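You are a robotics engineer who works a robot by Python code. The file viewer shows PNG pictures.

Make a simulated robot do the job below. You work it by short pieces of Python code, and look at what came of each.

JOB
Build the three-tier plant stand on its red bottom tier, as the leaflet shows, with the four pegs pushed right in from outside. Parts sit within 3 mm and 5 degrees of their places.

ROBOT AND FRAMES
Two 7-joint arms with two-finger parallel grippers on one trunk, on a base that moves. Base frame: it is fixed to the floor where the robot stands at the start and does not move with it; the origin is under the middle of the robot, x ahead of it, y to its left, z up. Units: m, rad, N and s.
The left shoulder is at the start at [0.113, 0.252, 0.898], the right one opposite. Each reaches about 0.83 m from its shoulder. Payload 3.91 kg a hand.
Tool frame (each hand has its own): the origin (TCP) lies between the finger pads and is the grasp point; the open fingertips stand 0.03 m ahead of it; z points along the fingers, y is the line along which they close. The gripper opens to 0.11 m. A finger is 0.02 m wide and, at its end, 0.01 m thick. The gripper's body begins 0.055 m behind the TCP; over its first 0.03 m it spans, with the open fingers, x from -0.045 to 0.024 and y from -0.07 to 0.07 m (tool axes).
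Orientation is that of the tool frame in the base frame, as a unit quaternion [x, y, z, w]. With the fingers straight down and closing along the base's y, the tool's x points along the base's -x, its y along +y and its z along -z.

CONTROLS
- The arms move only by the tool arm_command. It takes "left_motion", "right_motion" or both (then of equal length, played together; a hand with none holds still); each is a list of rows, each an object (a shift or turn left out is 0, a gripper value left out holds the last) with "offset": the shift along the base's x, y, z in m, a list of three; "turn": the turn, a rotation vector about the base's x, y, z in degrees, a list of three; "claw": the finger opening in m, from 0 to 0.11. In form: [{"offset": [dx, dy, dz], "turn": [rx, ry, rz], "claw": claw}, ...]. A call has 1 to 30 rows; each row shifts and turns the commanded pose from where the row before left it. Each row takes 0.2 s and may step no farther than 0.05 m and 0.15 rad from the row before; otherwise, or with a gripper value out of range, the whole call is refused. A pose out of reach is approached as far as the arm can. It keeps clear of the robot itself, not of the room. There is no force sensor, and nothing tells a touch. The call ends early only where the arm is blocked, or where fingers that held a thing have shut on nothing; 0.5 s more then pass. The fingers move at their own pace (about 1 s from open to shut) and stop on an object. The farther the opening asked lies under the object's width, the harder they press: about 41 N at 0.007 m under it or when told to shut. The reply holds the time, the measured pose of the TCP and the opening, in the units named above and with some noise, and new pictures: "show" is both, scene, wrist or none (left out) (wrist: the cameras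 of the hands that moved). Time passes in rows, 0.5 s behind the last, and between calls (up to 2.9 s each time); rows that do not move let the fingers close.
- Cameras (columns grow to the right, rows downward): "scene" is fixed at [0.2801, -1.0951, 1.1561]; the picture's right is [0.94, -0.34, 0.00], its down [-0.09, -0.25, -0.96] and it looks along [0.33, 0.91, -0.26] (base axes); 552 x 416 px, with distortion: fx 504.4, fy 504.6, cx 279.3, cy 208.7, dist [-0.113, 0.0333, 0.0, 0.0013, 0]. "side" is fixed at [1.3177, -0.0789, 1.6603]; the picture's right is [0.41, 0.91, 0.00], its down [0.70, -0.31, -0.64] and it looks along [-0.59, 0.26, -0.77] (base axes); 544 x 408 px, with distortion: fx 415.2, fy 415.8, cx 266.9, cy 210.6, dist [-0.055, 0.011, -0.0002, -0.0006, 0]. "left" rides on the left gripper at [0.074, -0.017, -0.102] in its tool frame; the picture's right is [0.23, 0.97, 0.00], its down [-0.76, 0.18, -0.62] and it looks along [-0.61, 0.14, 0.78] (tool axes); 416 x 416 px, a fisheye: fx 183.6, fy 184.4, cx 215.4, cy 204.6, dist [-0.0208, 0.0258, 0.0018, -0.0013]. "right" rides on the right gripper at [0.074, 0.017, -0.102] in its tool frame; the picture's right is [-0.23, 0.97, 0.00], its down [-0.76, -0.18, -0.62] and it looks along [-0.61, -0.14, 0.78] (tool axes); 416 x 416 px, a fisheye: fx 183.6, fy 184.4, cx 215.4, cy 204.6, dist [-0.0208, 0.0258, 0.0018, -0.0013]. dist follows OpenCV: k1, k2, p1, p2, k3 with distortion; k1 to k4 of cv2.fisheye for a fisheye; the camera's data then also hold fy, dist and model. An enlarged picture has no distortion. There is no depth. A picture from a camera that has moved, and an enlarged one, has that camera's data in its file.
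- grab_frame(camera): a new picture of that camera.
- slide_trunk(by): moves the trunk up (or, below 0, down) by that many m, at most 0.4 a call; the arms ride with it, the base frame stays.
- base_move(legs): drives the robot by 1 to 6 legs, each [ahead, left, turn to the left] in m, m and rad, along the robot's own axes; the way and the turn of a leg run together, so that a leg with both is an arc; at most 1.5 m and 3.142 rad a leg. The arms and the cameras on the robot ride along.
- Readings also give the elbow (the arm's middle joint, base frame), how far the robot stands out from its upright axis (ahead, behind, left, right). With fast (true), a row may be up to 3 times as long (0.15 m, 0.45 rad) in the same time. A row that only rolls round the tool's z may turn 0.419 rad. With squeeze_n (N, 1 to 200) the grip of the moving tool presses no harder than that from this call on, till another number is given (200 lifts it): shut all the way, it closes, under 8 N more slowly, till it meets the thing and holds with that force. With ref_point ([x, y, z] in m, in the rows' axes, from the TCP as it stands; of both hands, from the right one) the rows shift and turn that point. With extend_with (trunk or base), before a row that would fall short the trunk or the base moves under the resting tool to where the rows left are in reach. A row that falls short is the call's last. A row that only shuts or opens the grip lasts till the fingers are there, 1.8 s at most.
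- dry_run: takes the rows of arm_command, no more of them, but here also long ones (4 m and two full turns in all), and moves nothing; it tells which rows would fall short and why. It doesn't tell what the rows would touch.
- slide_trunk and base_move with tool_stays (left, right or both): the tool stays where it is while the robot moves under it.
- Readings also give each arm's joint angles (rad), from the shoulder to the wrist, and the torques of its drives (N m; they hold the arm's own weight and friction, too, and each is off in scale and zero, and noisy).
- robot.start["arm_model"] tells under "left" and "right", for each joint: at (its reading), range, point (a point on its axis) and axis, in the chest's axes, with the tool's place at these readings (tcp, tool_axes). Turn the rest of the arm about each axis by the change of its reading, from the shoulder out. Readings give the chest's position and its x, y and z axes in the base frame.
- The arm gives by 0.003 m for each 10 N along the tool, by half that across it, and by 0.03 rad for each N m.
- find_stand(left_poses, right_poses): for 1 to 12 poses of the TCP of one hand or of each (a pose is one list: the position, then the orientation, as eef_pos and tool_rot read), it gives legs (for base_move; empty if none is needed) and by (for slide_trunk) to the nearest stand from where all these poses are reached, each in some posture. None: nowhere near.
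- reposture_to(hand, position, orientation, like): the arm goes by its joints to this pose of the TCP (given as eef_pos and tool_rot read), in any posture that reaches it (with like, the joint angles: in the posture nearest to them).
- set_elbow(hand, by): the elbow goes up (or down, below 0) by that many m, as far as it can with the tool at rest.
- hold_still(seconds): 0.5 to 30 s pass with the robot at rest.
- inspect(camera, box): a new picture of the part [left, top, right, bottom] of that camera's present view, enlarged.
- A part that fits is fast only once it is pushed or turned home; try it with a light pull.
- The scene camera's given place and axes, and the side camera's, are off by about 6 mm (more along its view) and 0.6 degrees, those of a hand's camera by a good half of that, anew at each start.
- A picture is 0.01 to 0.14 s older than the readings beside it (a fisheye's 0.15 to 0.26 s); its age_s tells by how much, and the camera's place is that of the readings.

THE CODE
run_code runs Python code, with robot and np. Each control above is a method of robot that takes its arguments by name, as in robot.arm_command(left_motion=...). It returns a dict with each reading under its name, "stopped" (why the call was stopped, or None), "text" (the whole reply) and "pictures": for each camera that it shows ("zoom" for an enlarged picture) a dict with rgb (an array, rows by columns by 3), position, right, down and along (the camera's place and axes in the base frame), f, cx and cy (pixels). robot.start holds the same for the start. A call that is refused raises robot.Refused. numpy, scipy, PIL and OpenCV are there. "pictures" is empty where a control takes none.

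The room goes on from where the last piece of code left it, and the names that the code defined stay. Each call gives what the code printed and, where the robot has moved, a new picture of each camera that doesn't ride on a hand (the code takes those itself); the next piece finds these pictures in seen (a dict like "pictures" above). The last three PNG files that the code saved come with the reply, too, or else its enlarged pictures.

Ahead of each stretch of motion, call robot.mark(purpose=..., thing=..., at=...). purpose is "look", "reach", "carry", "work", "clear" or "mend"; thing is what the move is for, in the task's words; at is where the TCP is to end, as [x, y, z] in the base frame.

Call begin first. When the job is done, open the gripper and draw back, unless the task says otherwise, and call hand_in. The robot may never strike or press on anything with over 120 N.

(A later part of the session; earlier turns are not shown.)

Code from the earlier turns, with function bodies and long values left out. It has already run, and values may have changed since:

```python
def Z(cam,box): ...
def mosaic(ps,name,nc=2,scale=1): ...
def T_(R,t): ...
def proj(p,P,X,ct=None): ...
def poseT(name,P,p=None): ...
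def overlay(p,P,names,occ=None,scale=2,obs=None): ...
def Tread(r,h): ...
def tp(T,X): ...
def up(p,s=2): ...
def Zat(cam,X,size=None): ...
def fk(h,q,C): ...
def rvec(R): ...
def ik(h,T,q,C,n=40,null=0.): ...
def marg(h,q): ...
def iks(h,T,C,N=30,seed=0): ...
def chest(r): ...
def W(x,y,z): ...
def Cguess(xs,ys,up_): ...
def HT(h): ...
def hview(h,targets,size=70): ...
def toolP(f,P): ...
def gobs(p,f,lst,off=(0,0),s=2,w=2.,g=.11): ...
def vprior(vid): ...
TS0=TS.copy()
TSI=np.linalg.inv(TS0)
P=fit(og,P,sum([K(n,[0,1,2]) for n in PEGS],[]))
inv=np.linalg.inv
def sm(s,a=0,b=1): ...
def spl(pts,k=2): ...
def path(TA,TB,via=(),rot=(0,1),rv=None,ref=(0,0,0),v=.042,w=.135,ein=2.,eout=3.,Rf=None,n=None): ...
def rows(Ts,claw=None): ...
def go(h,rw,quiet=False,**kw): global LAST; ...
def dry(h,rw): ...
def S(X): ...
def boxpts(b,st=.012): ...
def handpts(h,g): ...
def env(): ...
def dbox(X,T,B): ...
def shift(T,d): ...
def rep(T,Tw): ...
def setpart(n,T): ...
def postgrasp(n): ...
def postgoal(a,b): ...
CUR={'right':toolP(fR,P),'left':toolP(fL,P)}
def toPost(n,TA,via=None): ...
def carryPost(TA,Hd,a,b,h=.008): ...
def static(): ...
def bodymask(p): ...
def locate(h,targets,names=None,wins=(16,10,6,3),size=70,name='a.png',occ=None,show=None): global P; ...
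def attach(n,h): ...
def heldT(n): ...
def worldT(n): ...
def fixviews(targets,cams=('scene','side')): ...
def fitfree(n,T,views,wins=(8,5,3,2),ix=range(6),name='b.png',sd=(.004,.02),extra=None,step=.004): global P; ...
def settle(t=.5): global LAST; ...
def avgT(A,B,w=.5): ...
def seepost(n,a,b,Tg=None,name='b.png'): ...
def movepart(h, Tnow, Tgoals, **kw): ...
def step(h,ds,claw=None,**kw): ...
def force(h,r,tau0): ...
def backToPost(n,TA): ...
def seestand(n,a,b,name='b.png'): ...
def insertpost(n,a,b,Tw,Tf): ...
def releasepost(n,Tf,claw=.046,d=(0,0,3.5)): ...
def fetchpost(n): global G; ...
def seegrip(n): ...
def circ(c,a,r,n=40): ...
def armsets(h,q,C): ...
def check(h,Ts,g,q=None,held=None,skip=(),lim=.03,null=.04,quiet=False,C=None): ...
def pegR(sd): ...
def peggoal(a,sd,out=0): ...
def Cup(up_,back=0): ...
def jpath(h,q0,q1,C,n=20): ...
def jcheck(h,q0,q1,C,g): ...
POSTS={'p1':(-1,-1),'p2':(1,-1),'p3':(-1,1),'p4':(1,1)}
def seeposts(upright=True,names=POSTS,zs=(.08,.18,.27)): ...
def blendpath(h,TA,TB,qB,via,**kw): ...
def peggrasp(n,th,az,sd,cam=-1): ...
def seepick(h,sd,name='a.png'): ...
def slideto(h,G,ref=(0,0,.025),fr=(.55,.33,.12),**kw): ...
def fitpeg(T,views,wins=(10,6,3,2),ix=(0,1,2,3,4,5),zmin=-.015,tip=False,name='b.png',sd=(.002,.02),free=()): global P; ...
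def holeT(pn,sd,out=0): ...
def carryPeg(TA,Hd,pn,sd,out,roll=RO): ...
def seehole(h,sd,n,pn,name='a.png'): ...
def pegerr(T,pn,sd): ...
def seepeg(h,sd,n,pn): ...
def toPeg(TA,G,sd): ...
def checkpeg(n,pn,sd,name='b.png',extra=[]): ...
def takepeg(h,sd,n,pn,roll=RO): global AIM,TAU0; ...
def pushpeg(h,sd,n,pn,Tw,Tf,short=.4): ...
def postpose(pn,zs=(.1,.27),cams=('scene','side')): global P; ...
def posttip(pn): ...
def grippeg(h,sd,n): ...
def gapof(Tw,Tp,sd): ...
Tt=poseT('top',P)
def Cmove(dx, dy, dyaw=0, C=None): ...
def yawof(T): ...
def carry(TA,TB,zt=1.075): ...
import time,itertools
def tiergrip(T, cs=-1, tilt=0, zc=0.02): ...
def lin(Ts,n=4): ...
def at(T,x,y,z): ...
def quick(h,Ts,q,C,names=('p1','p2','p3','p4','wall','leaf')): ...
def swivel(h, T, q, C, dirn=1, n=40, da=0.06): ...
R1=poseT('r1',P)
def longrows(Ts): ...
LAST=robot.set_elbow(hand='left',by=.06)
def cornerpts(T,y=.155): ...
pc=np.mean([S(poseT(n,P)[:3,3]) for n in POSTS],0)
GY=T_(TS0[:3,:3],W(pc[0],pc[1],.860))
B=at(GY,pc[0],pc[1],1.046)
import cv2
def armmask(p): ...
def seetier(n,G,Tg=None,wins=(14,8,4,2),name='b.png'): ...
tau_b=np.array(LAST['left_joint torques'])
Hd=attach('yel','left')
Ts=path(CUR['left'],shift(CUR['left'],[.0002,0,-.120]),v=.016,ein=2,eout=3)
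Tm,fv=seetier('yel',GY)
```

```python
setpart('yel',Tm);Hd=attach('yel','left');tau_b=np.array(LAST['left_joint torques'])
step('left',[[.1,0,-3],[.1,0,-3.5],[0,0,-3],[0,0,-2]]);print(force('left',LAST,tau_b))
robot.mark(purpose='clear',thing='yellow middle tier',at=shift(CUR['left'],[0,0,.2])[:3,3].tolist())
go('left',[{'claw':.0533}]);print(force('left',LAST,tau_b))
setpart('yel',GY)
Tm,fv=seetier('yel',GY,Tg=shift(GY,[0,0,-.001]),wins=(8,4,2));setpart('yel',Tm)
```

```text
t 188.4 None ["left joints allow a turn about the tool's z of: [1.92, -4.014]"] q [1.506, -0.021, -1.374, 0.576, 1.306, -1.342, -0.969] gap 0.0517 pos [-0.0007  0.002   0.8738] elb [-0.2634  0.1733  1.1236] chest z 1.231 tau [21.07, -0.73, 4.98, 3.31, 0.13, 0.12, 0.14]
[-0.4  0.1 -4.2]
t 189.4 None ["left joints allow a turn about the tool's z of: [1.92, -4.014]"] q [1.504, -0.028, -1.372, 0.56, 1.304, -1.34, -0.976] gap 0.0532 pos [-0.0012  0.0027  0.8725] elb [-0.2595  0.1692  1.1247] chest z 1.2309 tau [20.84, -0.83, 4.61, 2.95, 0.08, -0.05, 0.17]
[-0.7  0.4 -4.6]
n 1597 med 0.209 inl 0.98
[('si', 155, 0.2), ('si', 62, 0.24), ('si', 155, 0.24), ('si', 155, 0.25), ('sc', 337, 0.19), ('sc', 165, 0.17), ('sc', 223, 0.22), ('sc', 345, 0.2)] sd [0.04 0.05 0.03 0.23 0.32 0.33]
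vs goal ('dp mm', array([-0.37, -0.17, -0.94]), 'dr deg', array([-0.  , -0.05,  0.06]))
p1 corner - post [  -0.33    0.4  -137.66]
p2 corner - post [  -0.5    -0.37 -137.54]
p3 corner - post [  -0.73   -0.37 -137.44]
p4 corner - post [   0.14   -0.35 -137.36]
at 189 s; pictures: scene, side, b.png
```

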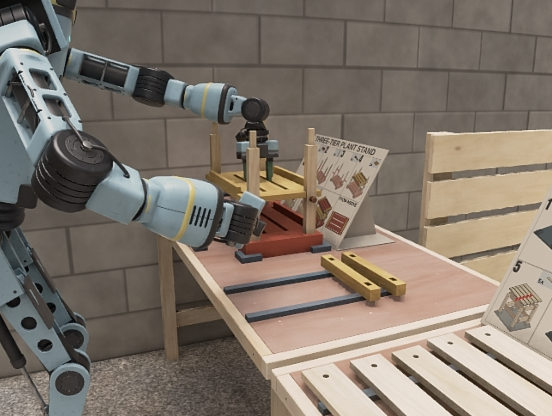

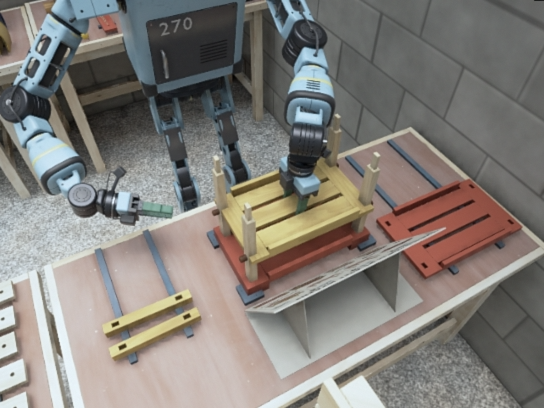

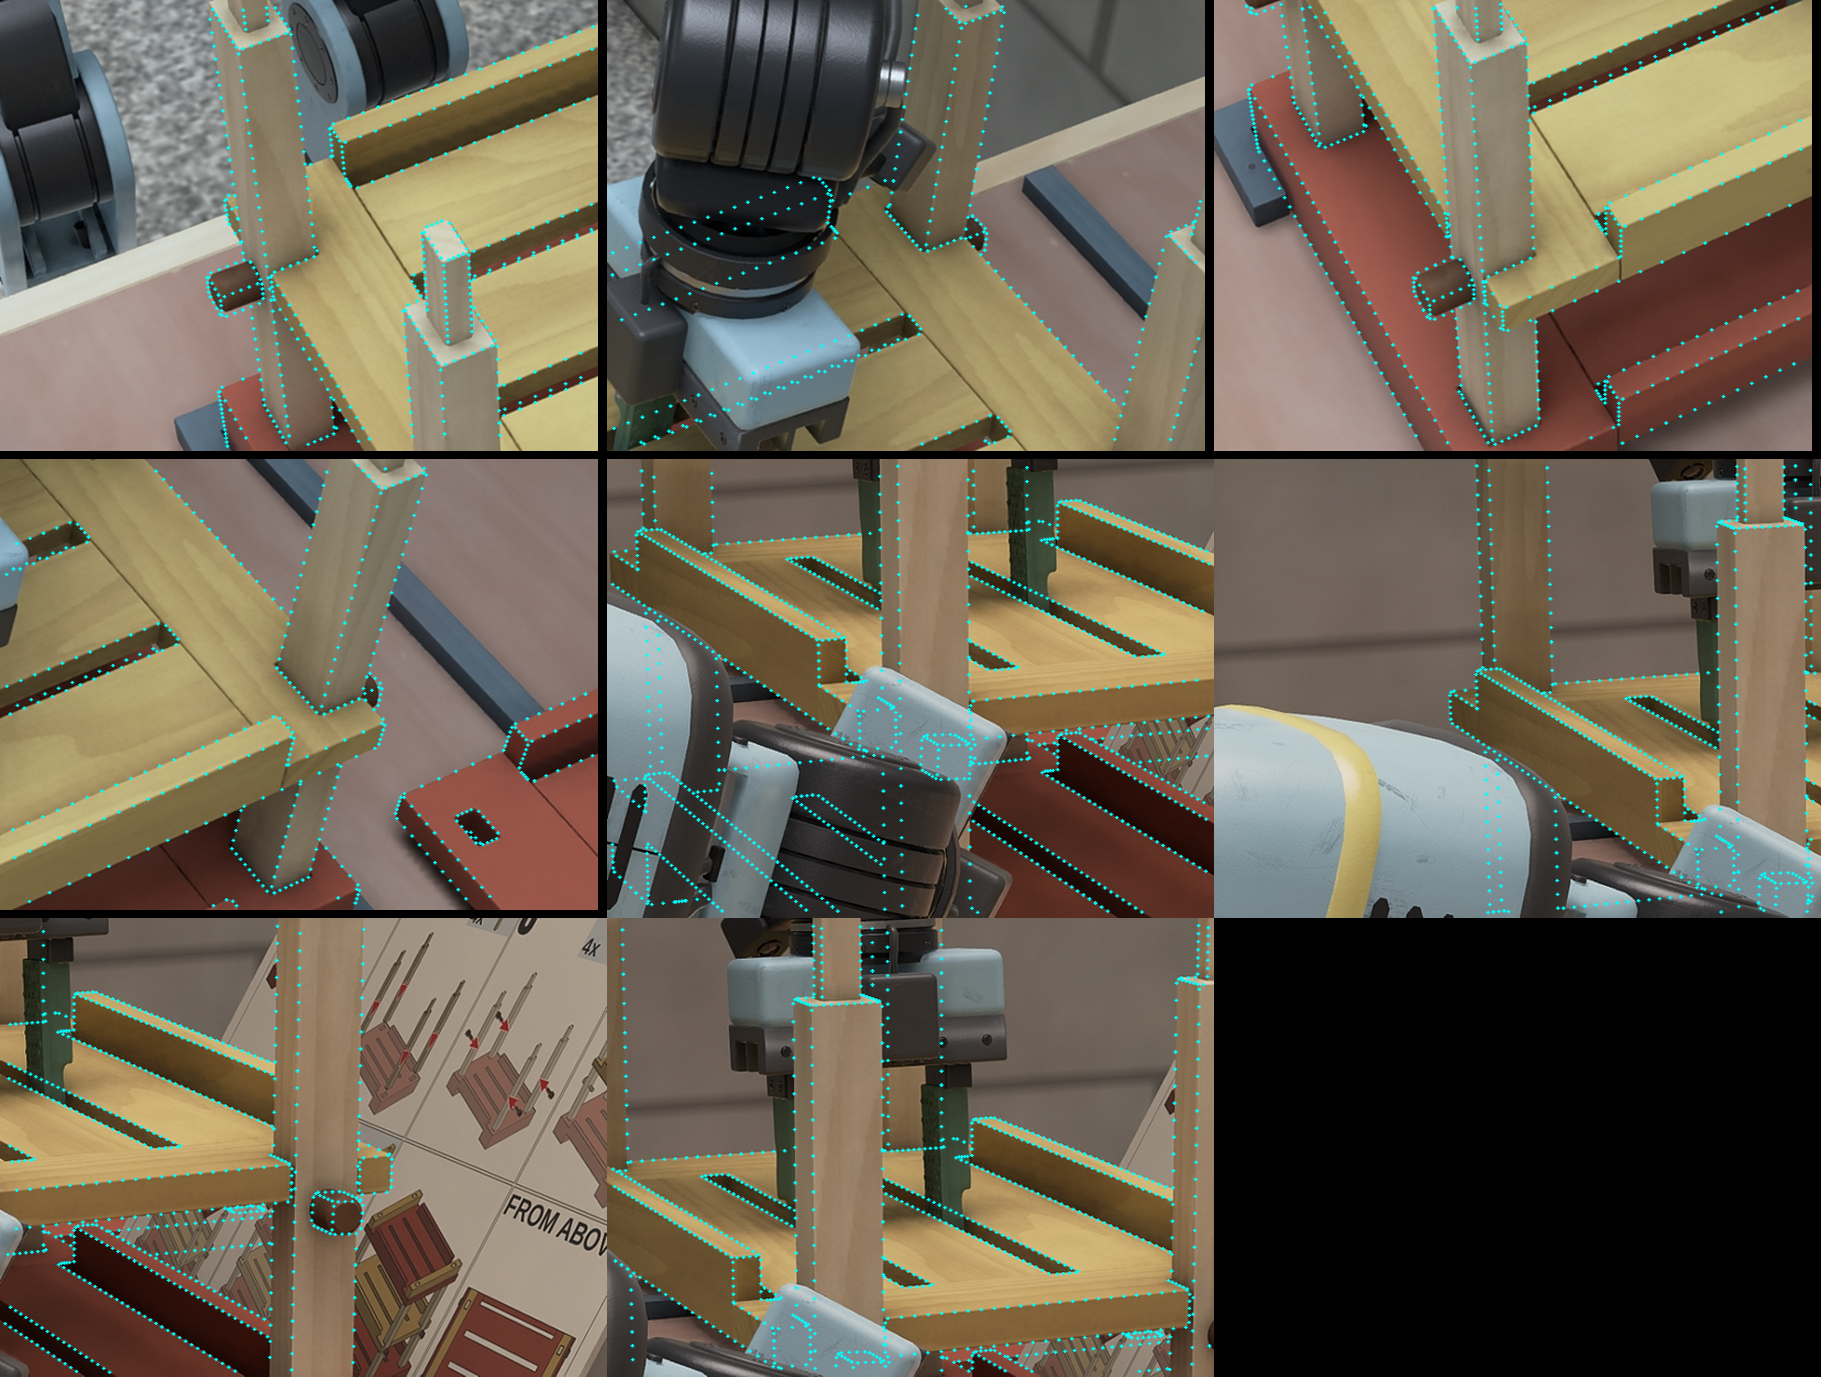

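```python
from scipy.optimize import least_squares
def tri2(obs,x0=(.3,.2,.5)):
    r=least_squares(lambda X:np.concatenate([proj(p,P,np.array(X))-np.array(u) for p,u in obs]),x0);return np.round(S(r.x),3),np.round(r.fun,1)
zs=Z('scene',[0,180,240,416]);zi=Z('side',[120,70,300,210])
mosaic([up(zs,1.6),up(zi,1.6)],'a.png');print(zs['rgb'].shape,zi['rgb'].shape)
C=chest(LAST);qLc=np.array(LAST['left_joint angles']);qR=np.array(LAST['right_joint angles'])
GT=T_(TS0[:3,:3],W(pc[0],pc[1],.9965))
seqT=[at(Tt,.18,.43,.80),Tt,at(Tt,.18,.43,.80),at(GY,.06,.42,1.0),at(GY,.01,.37,1.058),at(GY,0,.2,1.06),at(GY,0,0,1.048),GT]
def railgrip(T,s=1,dz=.011):
    x=s*T[:3,0];z=np.array([0,0,-1.]);return T_(np.stack([x,np.cross(z,x),z],1),tp(T,[0,0,dz]))
GR={'L':T_(TS0[:3,:3],W(0,.165,1.0225)),'R':T_(TS0[:3,:3],W(0,-.165,1.0225))}
for tilt,dx,dy,dyaw in itertools.product((0,8),(.21,.23,.25),(0,.03),(0,-.1)):
    C2=Cmove(dx,dy,dyaw);M=C2@inv(C);H2=inv(inv(tiergrip(Tt,1,tilt))@Tt);Ts=lin([T@H2 for T in seqT]);W0=inv(M)@Ts[0]
    a=quick('left',lin([CUR['left'],shift(CUR['left'],[0,0,.14]),shift(CUR['left'],[0,.15,.18]),shift(CUR['left'],[0,.3,.15]),W0]),qLc,C)
    r=quick('left',Ts,a[0],C2);qq=quick('left',Ts[:3],a[0],C2)[0]
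    qr=qR.copy()
    for t in np.linspace(0,1,10): qr,e=ik('right',CUR['right'],qr,Cmove(dx*t,dy*t,dyaw*t),null=0)
    print(tilt,dx,dy,dyaw,'m%.2f e%.3f'%a[1:3],'| m%.2f e%.3f c%d'%(r[1],r[2],r[3]*1000),r[4],r[5],'dq%.2f'%r[6],'q4 pick %.2f'%qq[3],np.round(r[0],1),'right',np.round(qr,2))
```

```text
(417, 552, 3) (410, 544, 3)
0 0.21 0 0 m0.33 e0.000 | m0.00 e0.024 c70 (2, 4) ('upper', 'p3', 2) dq0.42 q4 pick 0.03 [ 1.3  0.4 -1.3  0.   1.5 -1.1 -1.9] right [-0.3   1.13 -0.32  1.93  2.8  -0.62 -0.26]
0 0.21 0 -0.1 m0.33 e0.000 | m0.17 e0.000 c62 (21, 6) ('upper', 'wall', 13) dq0.30 q4 pick 0.37 [ 1.6  0.5 -1.3  2.   1.4 -1.8 -0. ] right [-0.03  1.11 -0.52  1.9   2.67 -0.64 -0.1 ]
0 0.21 0.03 0 m0.33 e0.000 | m0.00 e1.125 c85 (2, 4) ('upper', 'p3', 2) dq1.64 q4 pick 0.03 [ 3.  -0.4 -1.4  0.   1.3 -1.9 -3. ] right [-0.35  1.16 -0.26  1.87  2.86 -0.71 -0.29]
0 0.21 0.03 -0.1 m0.33 e0.000 | m0.18 e0.000 c38 (20, 6) ('upper', 'wall', 13) dq0.23 q4 pick 0.58 [ 1.6  0.4 -1.4  1.9  1.4 -1.7  0. ] right [-0.06  1.15 -0.48  1.84  2.73 -0.72 -0.14]
0 0.23 0 0 m0.33 e0.000 | m0.19 e0.000 c60 (20, 6) ('upper', 'wall', 13) dq0.41 q4 pick 0.24 [ 1.6  0.4 -1.4  1.9  1.4 -1.7 -0. ] right [-0.4   1.13 -0.26  1.96  2.83 -0.62 -0.31]
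0 0.23 0 -0.1 m0.33 e0.000 | m0.16 e0.000 c57 (21, 6) ('upper', 'wall', 13) dq0.21 q4 pick 0.67 [ 1.5  0.5 -1.3  2.   1.4 -1.8  0.1] right [-0.12  1.13 -0.47  1.93  2.7  -0.64 -0.17]
0 0.23 0.03 0 m0.33 e0.000 | m0.19 e0.000 c36 (19, 6) ('upper', 'wall', 13) dq0.23 q4 pick 0.53 [ 1.6  0.3 -1.4  1.9  1.4 -1.7  0. ] right [-0.46  1.16 -0.19  1.9   2.86 -0.71 -0.33]
0 0.23 0.03 -0.1 m0.33 e0.000 | m0.17 e0.000 c32 (20, 6) ('upper', 'wall', 13) dq0.20 q4 pick 0.79 [ 1.6  0.4 -1.4  2.   1.4 -1.8  0.1] right [-0.15  1.17 -0.43  1.87  2.77 -0.72 -0.2 ]
0 0.25 0 0 m0.33 e0.000 | m0.18 e0.000 c55 (20, 6) ('upper', 'wall', 13) dq0.22 q4 pick 0.64 [ 1.6  0.4 -1.4  2.   1.4 -1.8  0. ] right [-0.5   1.13 -0.21  1.99  2.85 -0.63 -0.37]
0 0.25 0 -0.1 m0.33 e0.000 | m0.15 e0.000 c54 (21, 6) ('upper', 'wall', 13) dq0.19 q4 pick 0.85 [ 1.5  0.5 -1.3  2.1  1.4 -1.8  0.1] right [-0.22  1.15 -0.42  1.96  2.74 -0.64 -0.23]
0 0.25 0.03 0 m0.33 e0.000 | m0.18 e0.000 c31 (19, 6) ('upper', 'wall', 13) dq0.20 q4 pick 0.76 [ 1.6  0.3 -1.4  1.9  1.4 -1.7  0.1] right [-0.56  1.14 -0.12  1.93  2.86 -0.72 -0.37]
0 0.25 0.03 -0.1 m0.33 e0.000 | m0.16 e0.000 c28 (20, 6) ('upper', 'wall', 13) dq0.18 q4 pick 0.94 [ 1.6  0.4 -1.4  2.   1.4 -1.8  0.1] right [-0.26  1.18 -0.37  1.9   2.8  -0.72 -0.27]
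8 0.21 0 0 m0.33 e0.000 | m0.00 e1.138 c57 (2, 4) ('upper', 'p3', 2) dq1.65 q4 pick 0.03 [ 3.  -0.4 -1.3  0.   1.4 -2.  -3. ] right [-0.3   1.13 -0.32  1.93  2.8  -0.62 -0.26]
8 0.21 0 -0.1 m0.33 e0.000 | m0.07 e0.000 c67 (20, 6) ('upper', 'wall', 13) dq0.23 q4 pick 0.56 [ 1.6  0.4 -1.4  1.9  1.4 -1.9  0. ] right [-0.03  1.11 -0.52  1.9   2.67 -0.64 -0.1 ]
8 0.21 0.03 0 m0.33 e0.000 | m0.08 e0.000 c51 (19, 6) ('upper', 'wall', 13) dq0.45 q4 pick 0.19 [ 1.6  0.2 -1.4  1.7  1.4 -1.8 -0. ] right [-0.35  1.16 -0.26  1.87  2.86 -0.71 -0.29]
8 0.21 0.03 -0.1 m0.33 e0.000 | m0.07 e0.000 c45 (19, 6) ('upper', 'wall', 13) dq0.21 q4 pick 0.69 [ 1.6  0.3 -1.4  1.8  1.4 -1.9  0. ] right [-0.06  1.15 -0.48  1.84  2.73 -0.72 -0.14]
8 0.23 0 0 m0.33 e0.000 | m0.08 e0.000 c66 (20, 6) ('upper', 'wall', 13) dq0.24 q4 pick 0.52 [ 1.6  0.3 -1.4  1.9  1.4 -1.8  0. ] right [-0.4   1.13 -0.26  1.96  2.83 -0.62 -0.31]
8 0.23 0 -0.1 m0.33 e0.000 | m0.06 e0.000 c62 (20, 6) ('upper', 'wall', 13) dq0.20 q4 pick 0.78 [ 1.6  0.4 -1.4  2.   1.4 -1.9  0.1] right [-0.12  1.13 -0.47  1.93  2.7  -0.64 -0.17]
8 0.23 0.03 0 m0.33 e0.000 | m0.08 e0.000 c44 (19, 6) ('upper', 'wall', 13) dq0.22 q4 pick 0.65 [ 1.6  0.2 -1.4  1.8  1.4 -1.8  0. ] right [-0.46  1.16 -0.19  1.9   2.86 -0.71 -0.33]
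8 0.23 0.03 -0.1 m0.33 e0.000 | m0.06 e0.000 c39 (20, 6) ('upper', 'wall', 12) dq0.19 q4 pick 0.86 [ 1.6  0.3 -1.4  1.9  1.4 -1.9  0.1] right [-0.15  1.17 -0.43  1.87  2.77 -0.72 -0.2 ]
8 0.25 0 0 m0.33 e0.000 | m0.07 e0.000 c60 (20, 6) ('upper', 'wall', 13) dq0.20 q4 pick 0.75 [ 1.6  0.3 -1.4  1.9  1.4 -1.9  0.1] right [-0.5   1.13 -0.21  1.99  2.85 -0.63 -0.37]
8 0.25 0 -0.1 m0.33 e0.000 | m0.05 e0.000 c58 (20, 6) ('upper', 'wall', 13) dq0.18 q4 pick 0.93 [ 1.6  0.4 -1.4  2.   1.4 -1.9  0.2] right [-0.22  1.15 -0.42  1.96  2.74 -0.64 -0.23]
8 0.25 0.03 0 m0.33 e0.000 | m0.07 e0.000 c37 (19, 6) ('upper', 'wall', 12) dq0.20 q4 pick 0.84 [ 1.6  0.2 -1.4  1.9  1.4 -1.8  0.1] right [-0.56  1.14 -0.12  1.93  2.86 -0.72 -0.37]
8 0.25 0.03 -0.1 m0.33 e0.000 | m0.05 e0.000 c34 (20, 6) ('upper', 'wall', 12) dq0.18 q4 pick 1.00 [ 1.6  0.3 -1.4  2.   1.4 -1.9  0.2] right [-0.26  1.18 -0.37  1.9   2.8  -0.72 -0.27]
at 189 s; pictures: a.png
```

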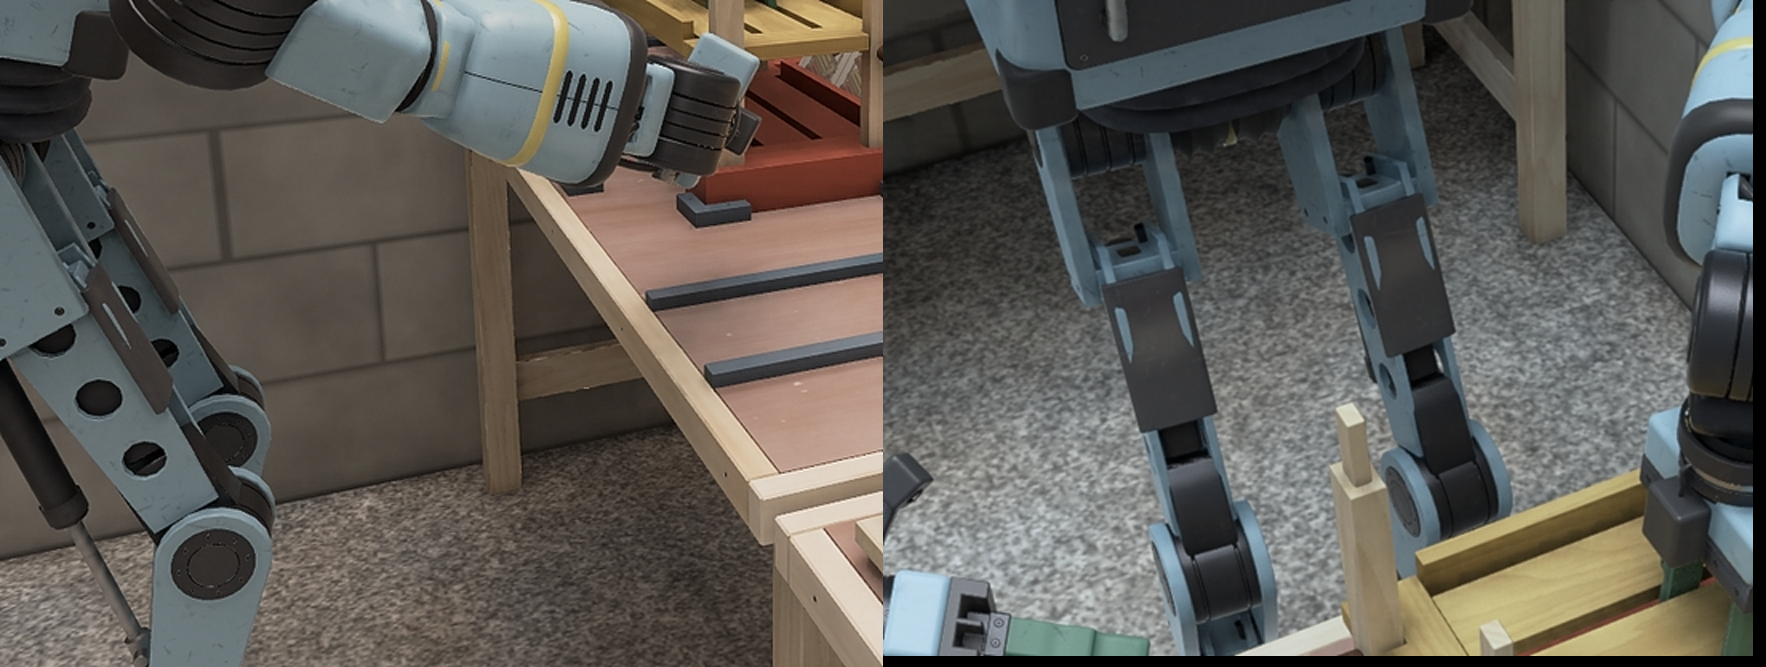

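```python
print('knee',tri2([(zs,np.array([212,560])/1.6),(zi,np.array([1172-883,573])/1.6)]),'thigh',tri2([(zs,np.array([85,282])/1.6),(zi,np.array([1103-883,288])/1.6)]))
def tr(T,z=None,d=(0,0,0)):
    T=shift(T,d)
    if z is not None: T[2,3]=z
    return T
for dx,dy,dyaw in [(.23,0,-.1),(.24,0,-.05)]:
    C2=Cmove(dx,dy,dyaw);qr=qR.copy()
    for t in np.linspace(0,1,10): qr,e=ik('right',CUR['right'],qr,Cmove(dx*t,dy*t,dyaw*t),null=0)
    for s in(1,-1):
        A=railgrip(R1,s);a=quick('right',path(CUR['right'],tr(A,.80),via=[W(-.08,-.40,.85)])+[A],qr,C2);print(dx,dyaw,'s',s,'m%.2f e%.3f'%a[1:3],a[4],np.round(a[0],2),np.round(S(fk('right',a[0],C2)[1][3]),2))
        for s2 in(1,-1):
            for k in'LR':
                B=railgrip(GR[k],s2);Ts=path(A,tr(B,1.07),via=[W(.03,-.40,.95),W(0,-.28,1.08)],rot=(.1,.9))+lin([tr(B,1.07),B])
                for q_ in [a[0]]+swivel('right',A,a[0],C2,1,n=16)[15:]:
                    r=quick('right',Ts,q_,C2);print('   ',s2,k,'m%.2f e%.3f c%d'%(r[1],r[2],r[3]*1000),r[4],r[5],'dq%.2f'%r[6],np.round(r[0],2),np.round(S(fk('right',r[0],C2)[1][3]),2))
```

```text
knee (array([-0.563, -0.18 ,  0.448]), array([-0.4, -0.4, -0. ,  0.5])) thigh (array([-0.629, -0.168,  0.709]), array([ 1.7,  2.1, -0.1, -2.6]))
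0.23 -0.1 s 1 m0.16 e0.000 (1, 5) [ 1.07  0.79 -1.26  1.35  1.11 -1.22  2.03] [-0.22 -0.53  1.06]
    1 L m0.00 e0.061 c191 (9, 7) ('fore', 'p2', 4) dq0.26 [ 1.1   0.69 -0.67  1.98  1.15 -2.01  3.  ] [-0.2  -0.51  1.06]
    1 L m0.00 e0.042 c191 (9, 7) ('fore', 'p2', 4) dq0.16 [ 2.    0.93 -1.87  1.95  1.6  -1.38  3.  ] [-0.2  -0.56  1.25]
    1 R m0.00 e0.075 c191 (9, 6) ('fore', 'p2', 4) dq0.35 [ 1.1   0.68 -0.65  1.98  1.15 -2.01  3.  ] [-0.19 -0.51  1.06]
    1 R m0.00 e0.052 c191 (8, 7) ('fore', 'p2', 4) dq0.16 [ 2.02  0.92 -1.89  1.96  1.61 -1.37  3.  ] [-0.2  -0.56  1.26]
    -1 L m0.00 e0.050 c106 (24, 2) ('upper', 'p1', 22) dq0.18 [ 1.83 -0.4  -1.44  1.05  1.5  -1.69  1.4 ] [-0.07 -0.17  1.23]
    -1 L m0.00 e0.045 c174 (24, 2) ('upper', 'p1', 24) dq0.18 [ 1.99 -0.4  -1.62  1.05  1.75 -1.53  1.39] [-0.08 -0.17  1.27]
    -1 R m0.13 e0.000 c134 (18, 6) ('fore', 'p1', 21) dq0.12 [ 1.56  0.46 -1.27  1.97  1.41 -1.83  1.33] [-0.1  -0.45  1.15]
    -1 R m0.49 e0.000 c163 (15, 4) ('fore', 'p1', 21) dq0.12 [ 2.01  0.48 -1.77  1.97  1.67 -1.4   1.34] [-0.1  -0.45  1.27]
0.23 -0.1 s -1 m0.16 e0.000 (0, 5) [ 0.96  0.75 -1.07  1.35  1.01 -1.3  -1.16] [-0.23 -0.52  1.04]
    1 L m0.00 e0.052 c85 (23, 2) ('upper', 'p1', 22) dq0.18 [ 1.81 -0.4  -1.42  1.05  1.46 -1.7  -1.75] [-0.07 -0.17  1.22]
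    1 L m0.00 e0.045 c163 (24, 2) ('upper', 'p1', 24) dq0.18 [ 1.94 -0.4  -1.57  1.05  1.67 -1.58 -1.75] [-0.08 -0.17  1.26]
    1 R m0.02 e0.000 c125 (18, 6) ('fore', 'p1', 21) dq0.12 [ 1.46  0.43 -1.15  1.97  1.34 -1.93 -1.84] [-0.1  -0.44  1.12]
    1 R m0.43 e0.000 c160 (17, 6) ('fore', 'p1', 21) dq0.12 [ 1.88  0.5  -1.63  1.97  1.59 -1.52 -1.8 ] [-0.1  -0.46  1.24]
    -1 L m0.00 e0.052 c77 (12, 6) ('upper', 'p1', 22) dq0.21 [ 1.8  -0.4  -1.41  1.05  1.46 -1.71  1.4 ] [-0.07 -0.17  1.22]
    -1 L m0.00 e0.045 c160 (24, 2) ('upper', 'p1', 23) dq0.20 [ 1.93 -0.4  -1.56  1.05  1.66 -1.59  1.4 ] [-0.07 -0.17  1.25]
    -1 R m0.00 e0.000 c123 (11, 6) ('fore', 'p1', 20) dq0.21 [ 1.44  0.42 -1.13  1.97  1.33 -1.95  1.3 ] [-0.11 -0.43  1.12]
    -1 R m0.40 e0.000 c158 (16, 6) ('fore', 'p1', 20) dq0.20 [ 1.85  0.5  -1.6   1.97  1.58 -1.55  1.35] [-0.1  -0.46  1.23]
0.24 -0.05 s 1 m0.07 e0.000 (1, 5) [ 0.95  0.87 -1.14  1.45  1.06 -1.24  2.06] [-0.22 -0.54  1.05]
    1 L m0.00 e0.020 c191 (9, 6) ('fore', 'p2', 4) dq0.31 [ 1.02  0.82 -0.63  2.04  1.19 -2.01  3.  ] [-0.2  -0.53  1.07]
    1 L m0.00 e0.053 c191 (8, 7) ('fore', 'p2', 4) dq0.16 [ 1.76  1.05 -1.58  2.04  1.5  -1.52  3.  ] [-0.19 -0.58  1.21]
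    1 R m0.00 e0.033 c191 (9, 6) ('fore', 'p2', 4) dq0.31 [ 1.02  0.8  -0.62  2.05  1.19 -2.01  3.  ] [-0.19 -0.53  1.07]
    1 R m0.00 e0.064 c191 (8, 7) ('fore', 'p2', 4) dq0.17 [ 1.73  1.04 -1.54  2.05  1.5  -1.55  3.  ] [-0.19 -0.57  1.21]
    -1 L m0.00 e0.039 c90 (24, 2) ('upper', 'p1', 22) dq0.17 [ 1.81 -0.4  -1.43  1.08  1.48 -1.7   1.45] [-0.06 -0.15  1.22]
    -1 L m0.00 e0.034 c165 (24, 2) ('upper', 'p1', 25) dq0.17 [ 1.95 -0.4  -1.58  1.07  1.69 -1.56  1.45] [-0.06 -0.15  1.26]
    -1 R m0.05 e0.000 c130 (18, 6) ('fore', 'p1', 21) dq0.12 [ 1.47  0.5  -1.17  2.05  1.38 -1.9   1.38] [-0.08 -0.45  1.13]
    -1 R m0.40 e0.000 c163 (15, 4) ('fore', 'p1', 21) dq0.12 [ 1.91  0.56 -1.67  2.05  1.61 -1.49  1.41] [-0.08 -0.46  1.25]
0.24 -0.05 s -1 m0.08 e0.000 (0, 5) [ 0.86  0.83 -0.98  1.45  0.99 -1.3  -1.13] [-0.23 -0.53  1.03]
    1 L m0.00 e0.040 c79 (15, 6) ('upper', 'p1', 22) dq0.17 [ 1.81 -0.4  -1.42  1.07  1.47 -1.7  -1.69] [-0.06 -0.15  1.22]
    1 L m0.00 e0.034 c151 (24, 2) ('upper', 'p1', 24) dq0.17 [ 1.91 -0.4  -1.54  1.07  1.63 -1.6  -1.69] [-0.06 -0.15  1.25]
    1 R m0.00 e0.000 c125 (16, 6) ('fore', 'p1', 21) dq0.12 [ 1.42  0.49 -1.12  2.05  1.35 -1.95 -1.77] [-0.09 -0.44  1.12]
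    1 R m0.36 e0.000 c156 (17, 6) ('fore', 'p1', 21) dq0.12 [ 1.8   0.57 -1.54  2.05  1.55 -1.59 -1.73] [-0.08 -0.46  1.22]
    -1 L m0.00 e0.040 c77 (11, 6) ('upper', 'p1', 22) dq0.21 [ 1.8  -0.4  -1.42  1.08  1.47 -1.71  1.45] [-0.06 -0.15  1.22]
    -1 L m0.00 e0.034 c145 (24, 2) ('upper', 'p1', 23) dq0.20 [ 1.89 -0.4  -1.52  1.07  1.6  -1.62  1.46] [-0.06 -0.15  1.24]
    -1 R m0.00 e0.000 c125 (11, 6) ('fore', 'p1', 20) dq0.21 [ 1.42  0.49 -1.12  2.05  1.35 -1.95  1.37] [-0.09 -0.44  1.12]
    -1 R m0.32 e0.000 c153 (16, 6) ('fore', 'p1', 20) dq0.20 [ 1.76  0.57 -1.5   2.05  1.53 -1.63  1.41] [-0.08 -0.46  1.21]
at 189 s; pictures: none, as the robot has not moved
```

```python
step('left',[[0,0,3],[0,0,5],[0,0,7],[0,0,8],[0,0,5]])
Tm,fv=seetier('yel',GY,wins=(8,4,2),name=None);setpart('yel',Tm)
DX,DYAW=.235,-.1
C=chest(LAST);C2=Cmove(DX,0,DYAW);M=C2@inv(C);AT=tiergrip(Tt,1,0);W0=inv(M)@tr(AT,.815,(-.015,0,0))
CUR['left']=Tread(LAST,'left');w=S(W0[:3,3]);print(w)
Ts=path(CUR['left'],W0,via=[W(0,.01,1.0),W(0,.08,1.07),W(-.005,.2,1.085),W(-.04,.33,1.03),W(w[0]+.005,w[1]-.02,.9)],rot=(.3,1))
qW=check('left',Ts,.0533,null=0,lim=.05);print(robot.dry_run(left_motion=rows(Ts))['text'])
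```

```text
t 190.9 None ["left joints allow a turn about the tool's z of: [2.094, -4.014]"] q [1.553, 0.021, -1.414, 0.663, 1.36, -1.377, -0.918] gap 0.0532 pos [-0.0006  0.0022  0.9005] elb [-0.2578  0.1851  1.1404] chest z 1.2309 tau [20.74, -1.48, 5.0, 2.16, 0.15, -0.04, 0.09]
n 1690 med 0.186 inl 0.97
[('si', 156, 0.18), ('si', 84, 0.24), ('si', 155, 0.22), ('si', 158, 0.19), ('sc', 358, 0.17), ('sc', 167, 0.16), ('sc', 244, 0.2), ('sc', 368, 0.18)] sd [0.04 0.05 0.03 0.22 0.32 0.32]
vs goal ('dp mm', array([-0.4 , -0.14, -0.91]), 'dr deg', array([ 0.01, -0.04,  0.09]))
p1 corner - post [  -0.3     0.41 -137.67]
p2 corner - post [  -0.46   -0.3  -137.55]
p3 corner - post [  -0.84   -0.36 -137.36]
p4 corner - post [   0.04   -0.28 -137.28]
[-0.1191  0.4819  0.815 ]
19 rows; margin 0.3 (8, 6) err 0.0001 q [ 1.28  1.03 -1.39  1.12  1.45 -1.17 -1.38] elbow [-0.4   0.48  1.13] {'fore-p3': (41, 0), 'fing-yel': (11, 0), 'body-p3': (46, 0), 'fing-p3': (41, 7), 'fing-p4': (47, 7)}
every row is in reach
at 191 s; pictures: scene, side, 1074_zoom.png, 1075_zoom.png, 1076_zoom.png
```

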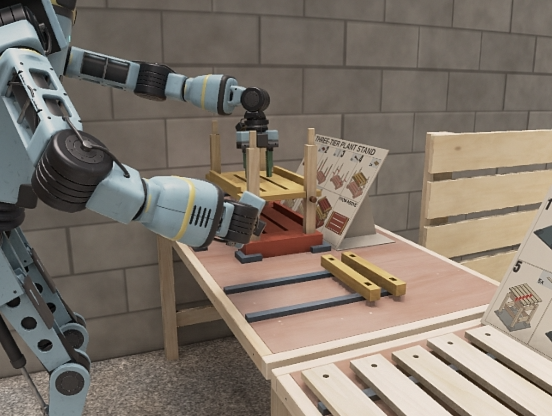

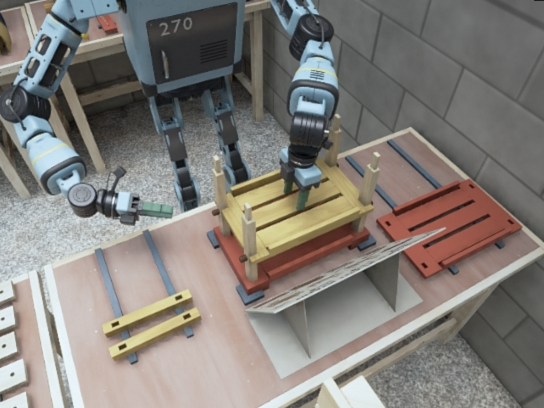

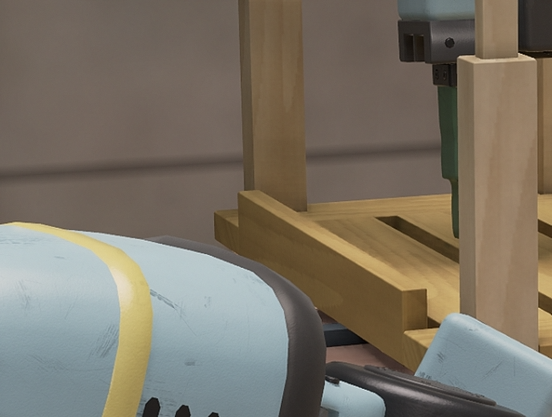

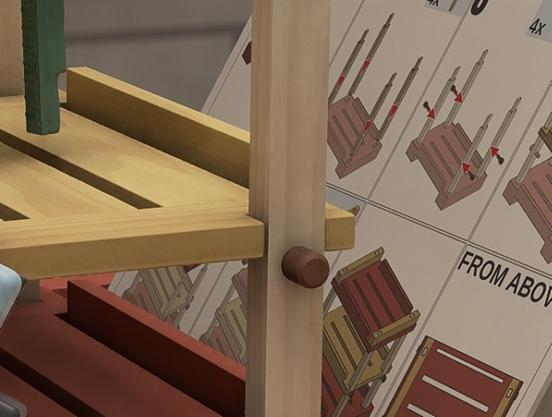

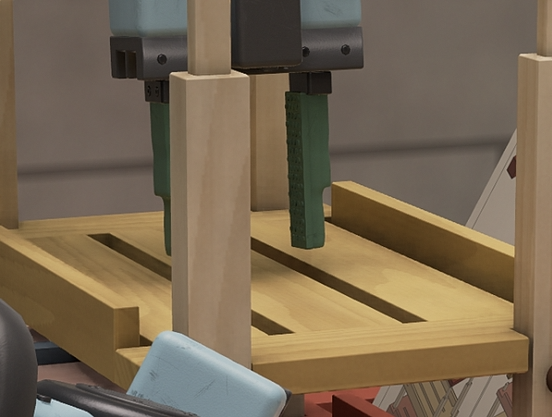

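```python
robot.mark(purpose='reach',thing='red top tier',at=AT[:3,3].tolist())
go('left',rows(Ts));CUR['left']=W0
LAST=robot.base_move(legs=[[.235,.013,-.1]],tool_stays='right');print(LAST['text'])
settle()
for h in('left','right'): CUR[h]=Tread(LAST,h)
C=chest(LAST);print(np.round(TSI@C,3),rep(CUR['left'],AT),S(CUR['right'][:3,3]))
```

```text
t 195.1 None ["left joints allow a turn about the tool's z of: [1.571, -4.363]"] q [1.276, 1.04, -1.396, 1.133, 1.443, -1.168, -1.375] gap 0.0532 pos [-0.1219  0.4822  0.8152] elb [-0.4056  0.4872  1.1262] chest z 1.2308 tau [13.02, 7.58, 7.02, 0.27, -0.05, 0.1, 0.04]
time_s: 200.3
left_eef_pos: [0.8321, 0.7039, 0.8141]
left_tool_rot: [0.689, 0.725, 0.003, 0.001]
left_finger_gap: 0.0532
left_joint angles: [1.274, 1.038, -1.396, 1.129, 1.443, -1.166, -1.377]
left_joint torques: [13.89, 8.03, 7.03, 1.02, 0.02, -0.02, 0.08]
left_elbow: [0.5465, 0.7107, 1.1291]
right_eef_pos: [0.5745, -0.0506, 0.8467]
right_tool_rot: [0.33, 0.717, 0.613, -0.023]
right_finger_gap: 0.0443
right_joint angles: [-0.145, 1.131, -0.466, 1.95, 2.697, -0.614, -0.166]
right_joint torques: [2.2, 11.14, 3.96, 6.92, 0.58, -0.5, 0.06]
right_elbow: [0.2887, -0.3447, 1.0741]
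trunk travel left (down, up): [-0.481, 0.034]
robot x, y, heading: [0.3257, 0.2033, -0.05]
stands out: [0.54, 0.28, 0.627, 0.626]
chest position: [0.334, 0.2006, 1.2322]
chest axes: [[0.9641, -0.0512, -0.2604], [0.053, 0.9986, -0.0002], [0.2601, -0.0136, 0.9655]]
[[ 0.959  0.119  0.258 -0.375]
 [-0.115  0.993 -0.031 -0.04 ]
 [-0.26   0.     0.966  1.232]
 [ 0.     0.     0.     1.   ]] ('dp mm', array([-24.32,  -0.67,  76.33]), 'dr deg', array([ 0.15, -0.33,  0.14])) [-0.151  -0.3065  0.8467]
at 201 s; pictures: scene, side
```

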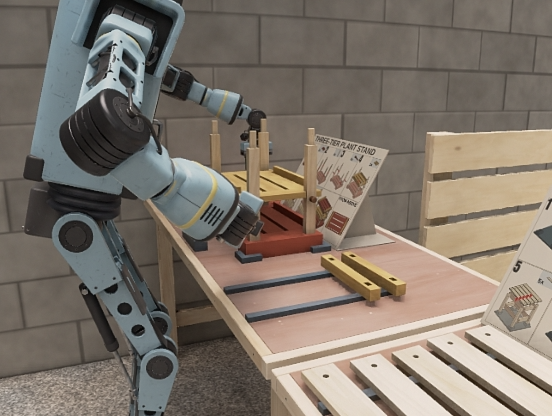

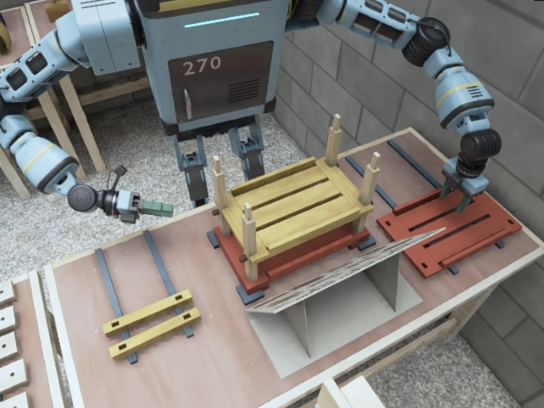

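```python
def ttg(T): return [tp(T,[-.032,.01,0]),tp(T,[.032,.01,0]),tp(T,[0,.1,0]),tp(T,[-.08,.14,0]),tp(T,[.08,.14,0]),tp(T,[-.1,0,0]),tp(T,[.1,0,0])]
Tr=Tread(LAST,'left')
vs,f=locate('left',ttg(Tt)+[tp(Tt,[-.08,-.15,0]),tp(Tt,[.08,-.15,0])],names=['top'],wins=(40,24,12,6,3))
print(rep(CUR['left'],AT),rep(CUR['left'],Tr))
def seeposts2(store=True):
    out={}
    for n,(a,b) in POSTS.items():
        g=postgoal(a,b);fv=fixviews([tp(g,[0,0,z]) for z in(.09,.2,.28)])
        for p in fv: p['mask']=p['mask']|(armmask(p) if p['cam']=='side' else rarm(p))
        T=fitfree(n,poseT(n,P),fv,wins=(6,4,2),name=None);print(n,'foot/shoulder/tip',[np.round((S(tp(T,[0,0,z]))-S(tp(g,[0,0,z])))*1000,2) for z in(0,.27,.311)],rep(T,g)[3])
        if store: setpart(n,T)
        out[n]=T
    return out
def rarm(p):
    m=np.zeros(p['rgb'].shape[:2],np.uint8);cp=np.array(p['position']);h='right'
    q=np.array(LAST[h+'_joint angles']);s_,ps=armsets(h,q,chest(LAST));F=fk(h,q,chest(LAST))[0]
    X,r=s_['fore'];t=np.linspace(0,len(X)-1,25);X=np.stack([np.interp(t,range(len(X)),X[:,i]) for i in range(3)],1);r=np.interp(t,range(len(r)),r)
    X=np.r_[X,[tp(F,[0,0,z]) for z in(-.19,-.16,-.13)]];r=np.r_[r,.055,.048,.048]
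    for x,rr in zip(X,r):
        d=np.linalg.norm(x-cp)
        if (x-cp)@np.array(p['along'])<.8*d: continue
        c=proj(p,P,x);cv2.circle(m,(int(c[0]),int(c[1])),int(p['f']*rr/d*1.03),1,-1)
    return m>0
oldposts={n:poseT(n,P) for n in POSTS};seeposts2()
Hi=inv(inv(AT)@Tt);key=[CUR['left']]+[shift(AT,[.003,0,-.004])]+[T@Hi for T in seqT[1:]]
print(robot.dry_run(left_motion=longrows(key))['text']);print(quick('left',lin(key),np.array(LAST['left_joint angles']),C))
```

```text
n 602 med 0.313 inl 0.84
v53 [-0.07 -0.76  1.02  0.08  0.22 -0.1 ] sd [0.23 0.25 0.11 0.92 0.83 0.85]
('dp mm', array([-24.57,  -0.73,  75.19]), 'dr deg', array([ 0.11, -0.29,  0.1 ])) ('dp mm', array([-0.25, -0.06, -1.14]), 'dr deg', array([-0.04,  0.04, -0.03]))
n 479 med 0.277 inl 0.9
[('sc', 15, 0.15), ('sc', 84, 0.28), ('sc', 98, 0.23), ('si', 57, 0.23), ('si', 117, 0.24), ('si', 108, 0.35)] sd [0.25 0.15 0.09 0.67 1.02 3.8 ]
p1 foot/shoulder/tip [array([ 0.18, -0.4 ,  0.13]), array([ 0.42, -0.32,  0.13]), array([ 0.45, -0.31,  0.13])] [-0.02  0.05 -0.11]
n 579 med 0.222 inl 0.92
[('sc', 60, 0.09), ('sc', 98, 0.19), ('sc', 98, 0.25), ('si', 75, 0.11), ('si', 137, 0.3), ('si', 111, 0.28)] sd [0.13 0.11 0.09 0.51 0.6  3.22]
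p2 foot/shoulder/tip [array([0.57, 0.61, 0.17]), array([0.52, 0.43, 0.17]), array([0.51, 0.4 , 0.17])] [ 0.04 -0.01 -0.16]
n 426 med 0.172 inl 0.99
[('sc', 8, 0.13), ('sc', 85, 0.19), ('sc', 103, 0.24), ('si', 25, 0.21), ('si', 99, 0.15), ('si', 106, 0.13)] sd [0.37 0.39 0.09 1.55 1.43 5.72]
p3 foot/shoulder/tip [array([0.17, 0.45, 0.08]), array([0.02, 0.29, 0.08]), array([-0.01,  0.27,  0.08])] [ 0.03 -0.03  0.26]
n 475 med 0.161 inl 0.97
[('sc', 18, 0.19), ('sc', 91, 0.23), ('sc', 100, 0.28), ('si', 58, 0.13), ('si', 109, 0.11), ('si', 99, 0.11)] sd [0.26 0.28 0.1  1.12 1.02 4.82]
p4 foot/shoulder/tip [array([-0.46,  0.57,  0.11]), array([-0.09,  0.04,  0.11]), array([-0.04, -0.04,  0.11])] [ 0.11  0.08 -0.04]
every row is in reach
(array([ 1.6004,  0.504 , -1.4042,  2.0379,  1.4107, -1.7081,  0.0541]), np.float64(0.227188145031189), np.float64(0.00013670094083914508), np.float64(0.0615797673678527), (22, 6), ('upper', 'wall', 14), np.float64(0.35172584307218424))
at 201 s; pictures: scene, side, a.png
```

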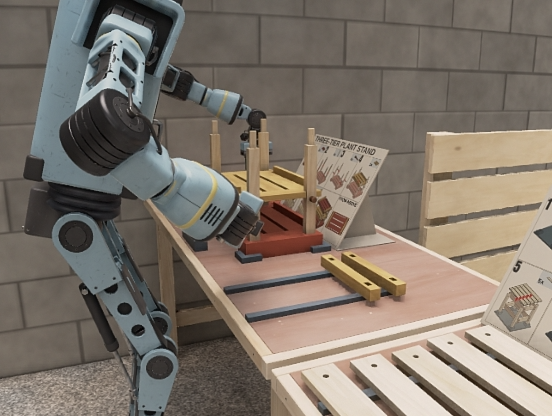

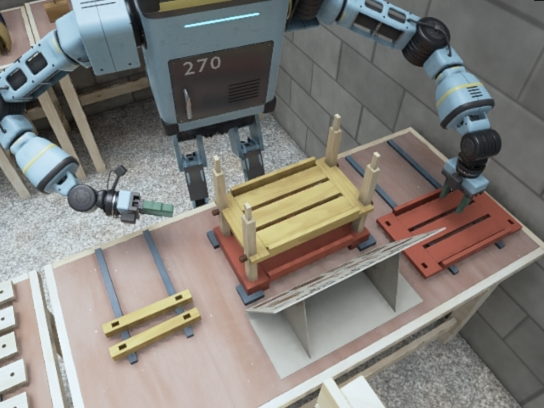

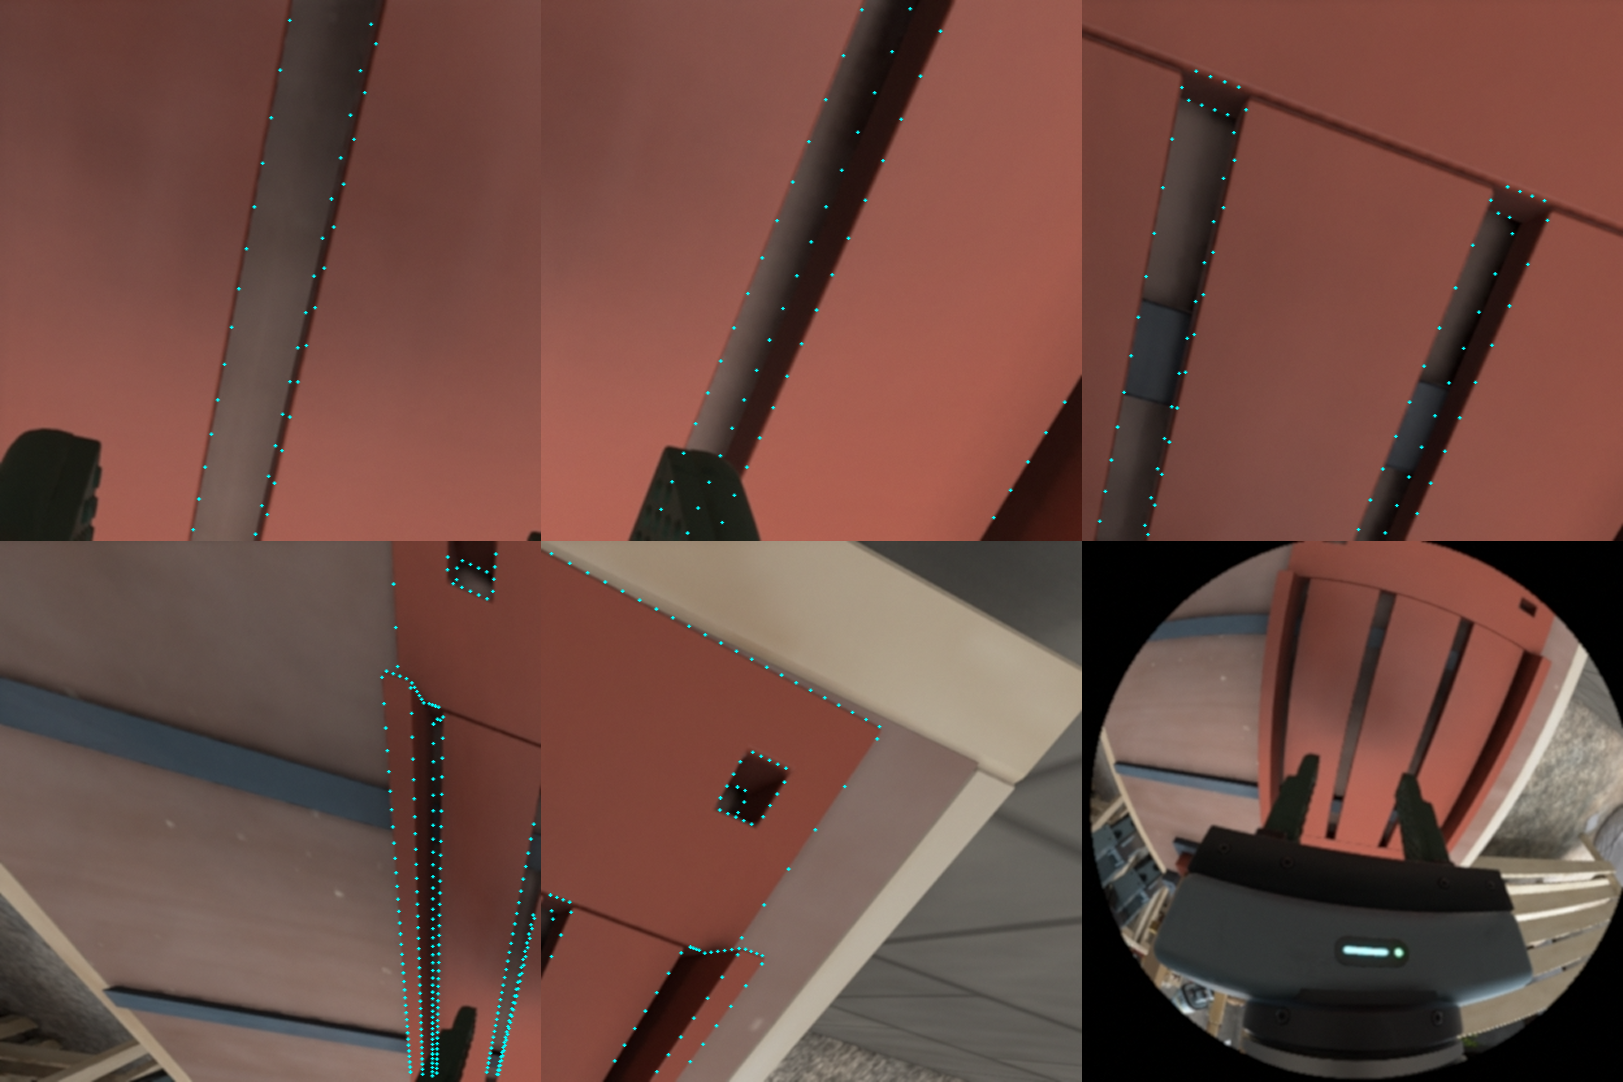

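```python
G=T_(CUR['left'][:3,:3],shift(AT,[0,0,.0215])[:3,3])
Ts=path(CUR['left'],G,via=[shift(G,[-.003,0,.018])[:3,3]],v=.018)
go('left',rows(Ts));CUR['left']=G;settle()
vs,f=locate('left',ttg(Tt),names=['top'],name=None,wins=(10,6,3));print(rep(CUR['left'],AT))
sv=Zat('side',tp(Tt,[0,0,0]))
mosaic([up(vs[0],1.2),up(vs[1],1.2),up(sv,1.2),overlay(vs[2],P,['top'],None,scale=1.2)],'a.png')
```

```text
t 202.2 None ["left joints allow a turn about the tool's z of: [1.396, -4.538]"] q [1.227, 0.833, -1.37, 0.768, 1.471, -1.101, -1.55] gap 0.0532 pos [0.181  0.4296 0.7613] elb [-0.0938  0.4091  1.0932] chest z 1.2322 tau [14.75, 7.78, 5.09, 1.13, -0.06, 0.07, 0.13]
n 184 med 0.517 inl 0.68
v54 [ 0.54 -0.85  0.23 -1.17 -0.72 -0.19] sd [0.18 0.3  0.1  1.49 0.82 1.  ]
('dp mm', array([ 0.37, -1.13, 21.47]), 'dr deg', array([ 0.09, -0.26,  0.05]))
at 203 s; pictures: scene, side, a.png
```

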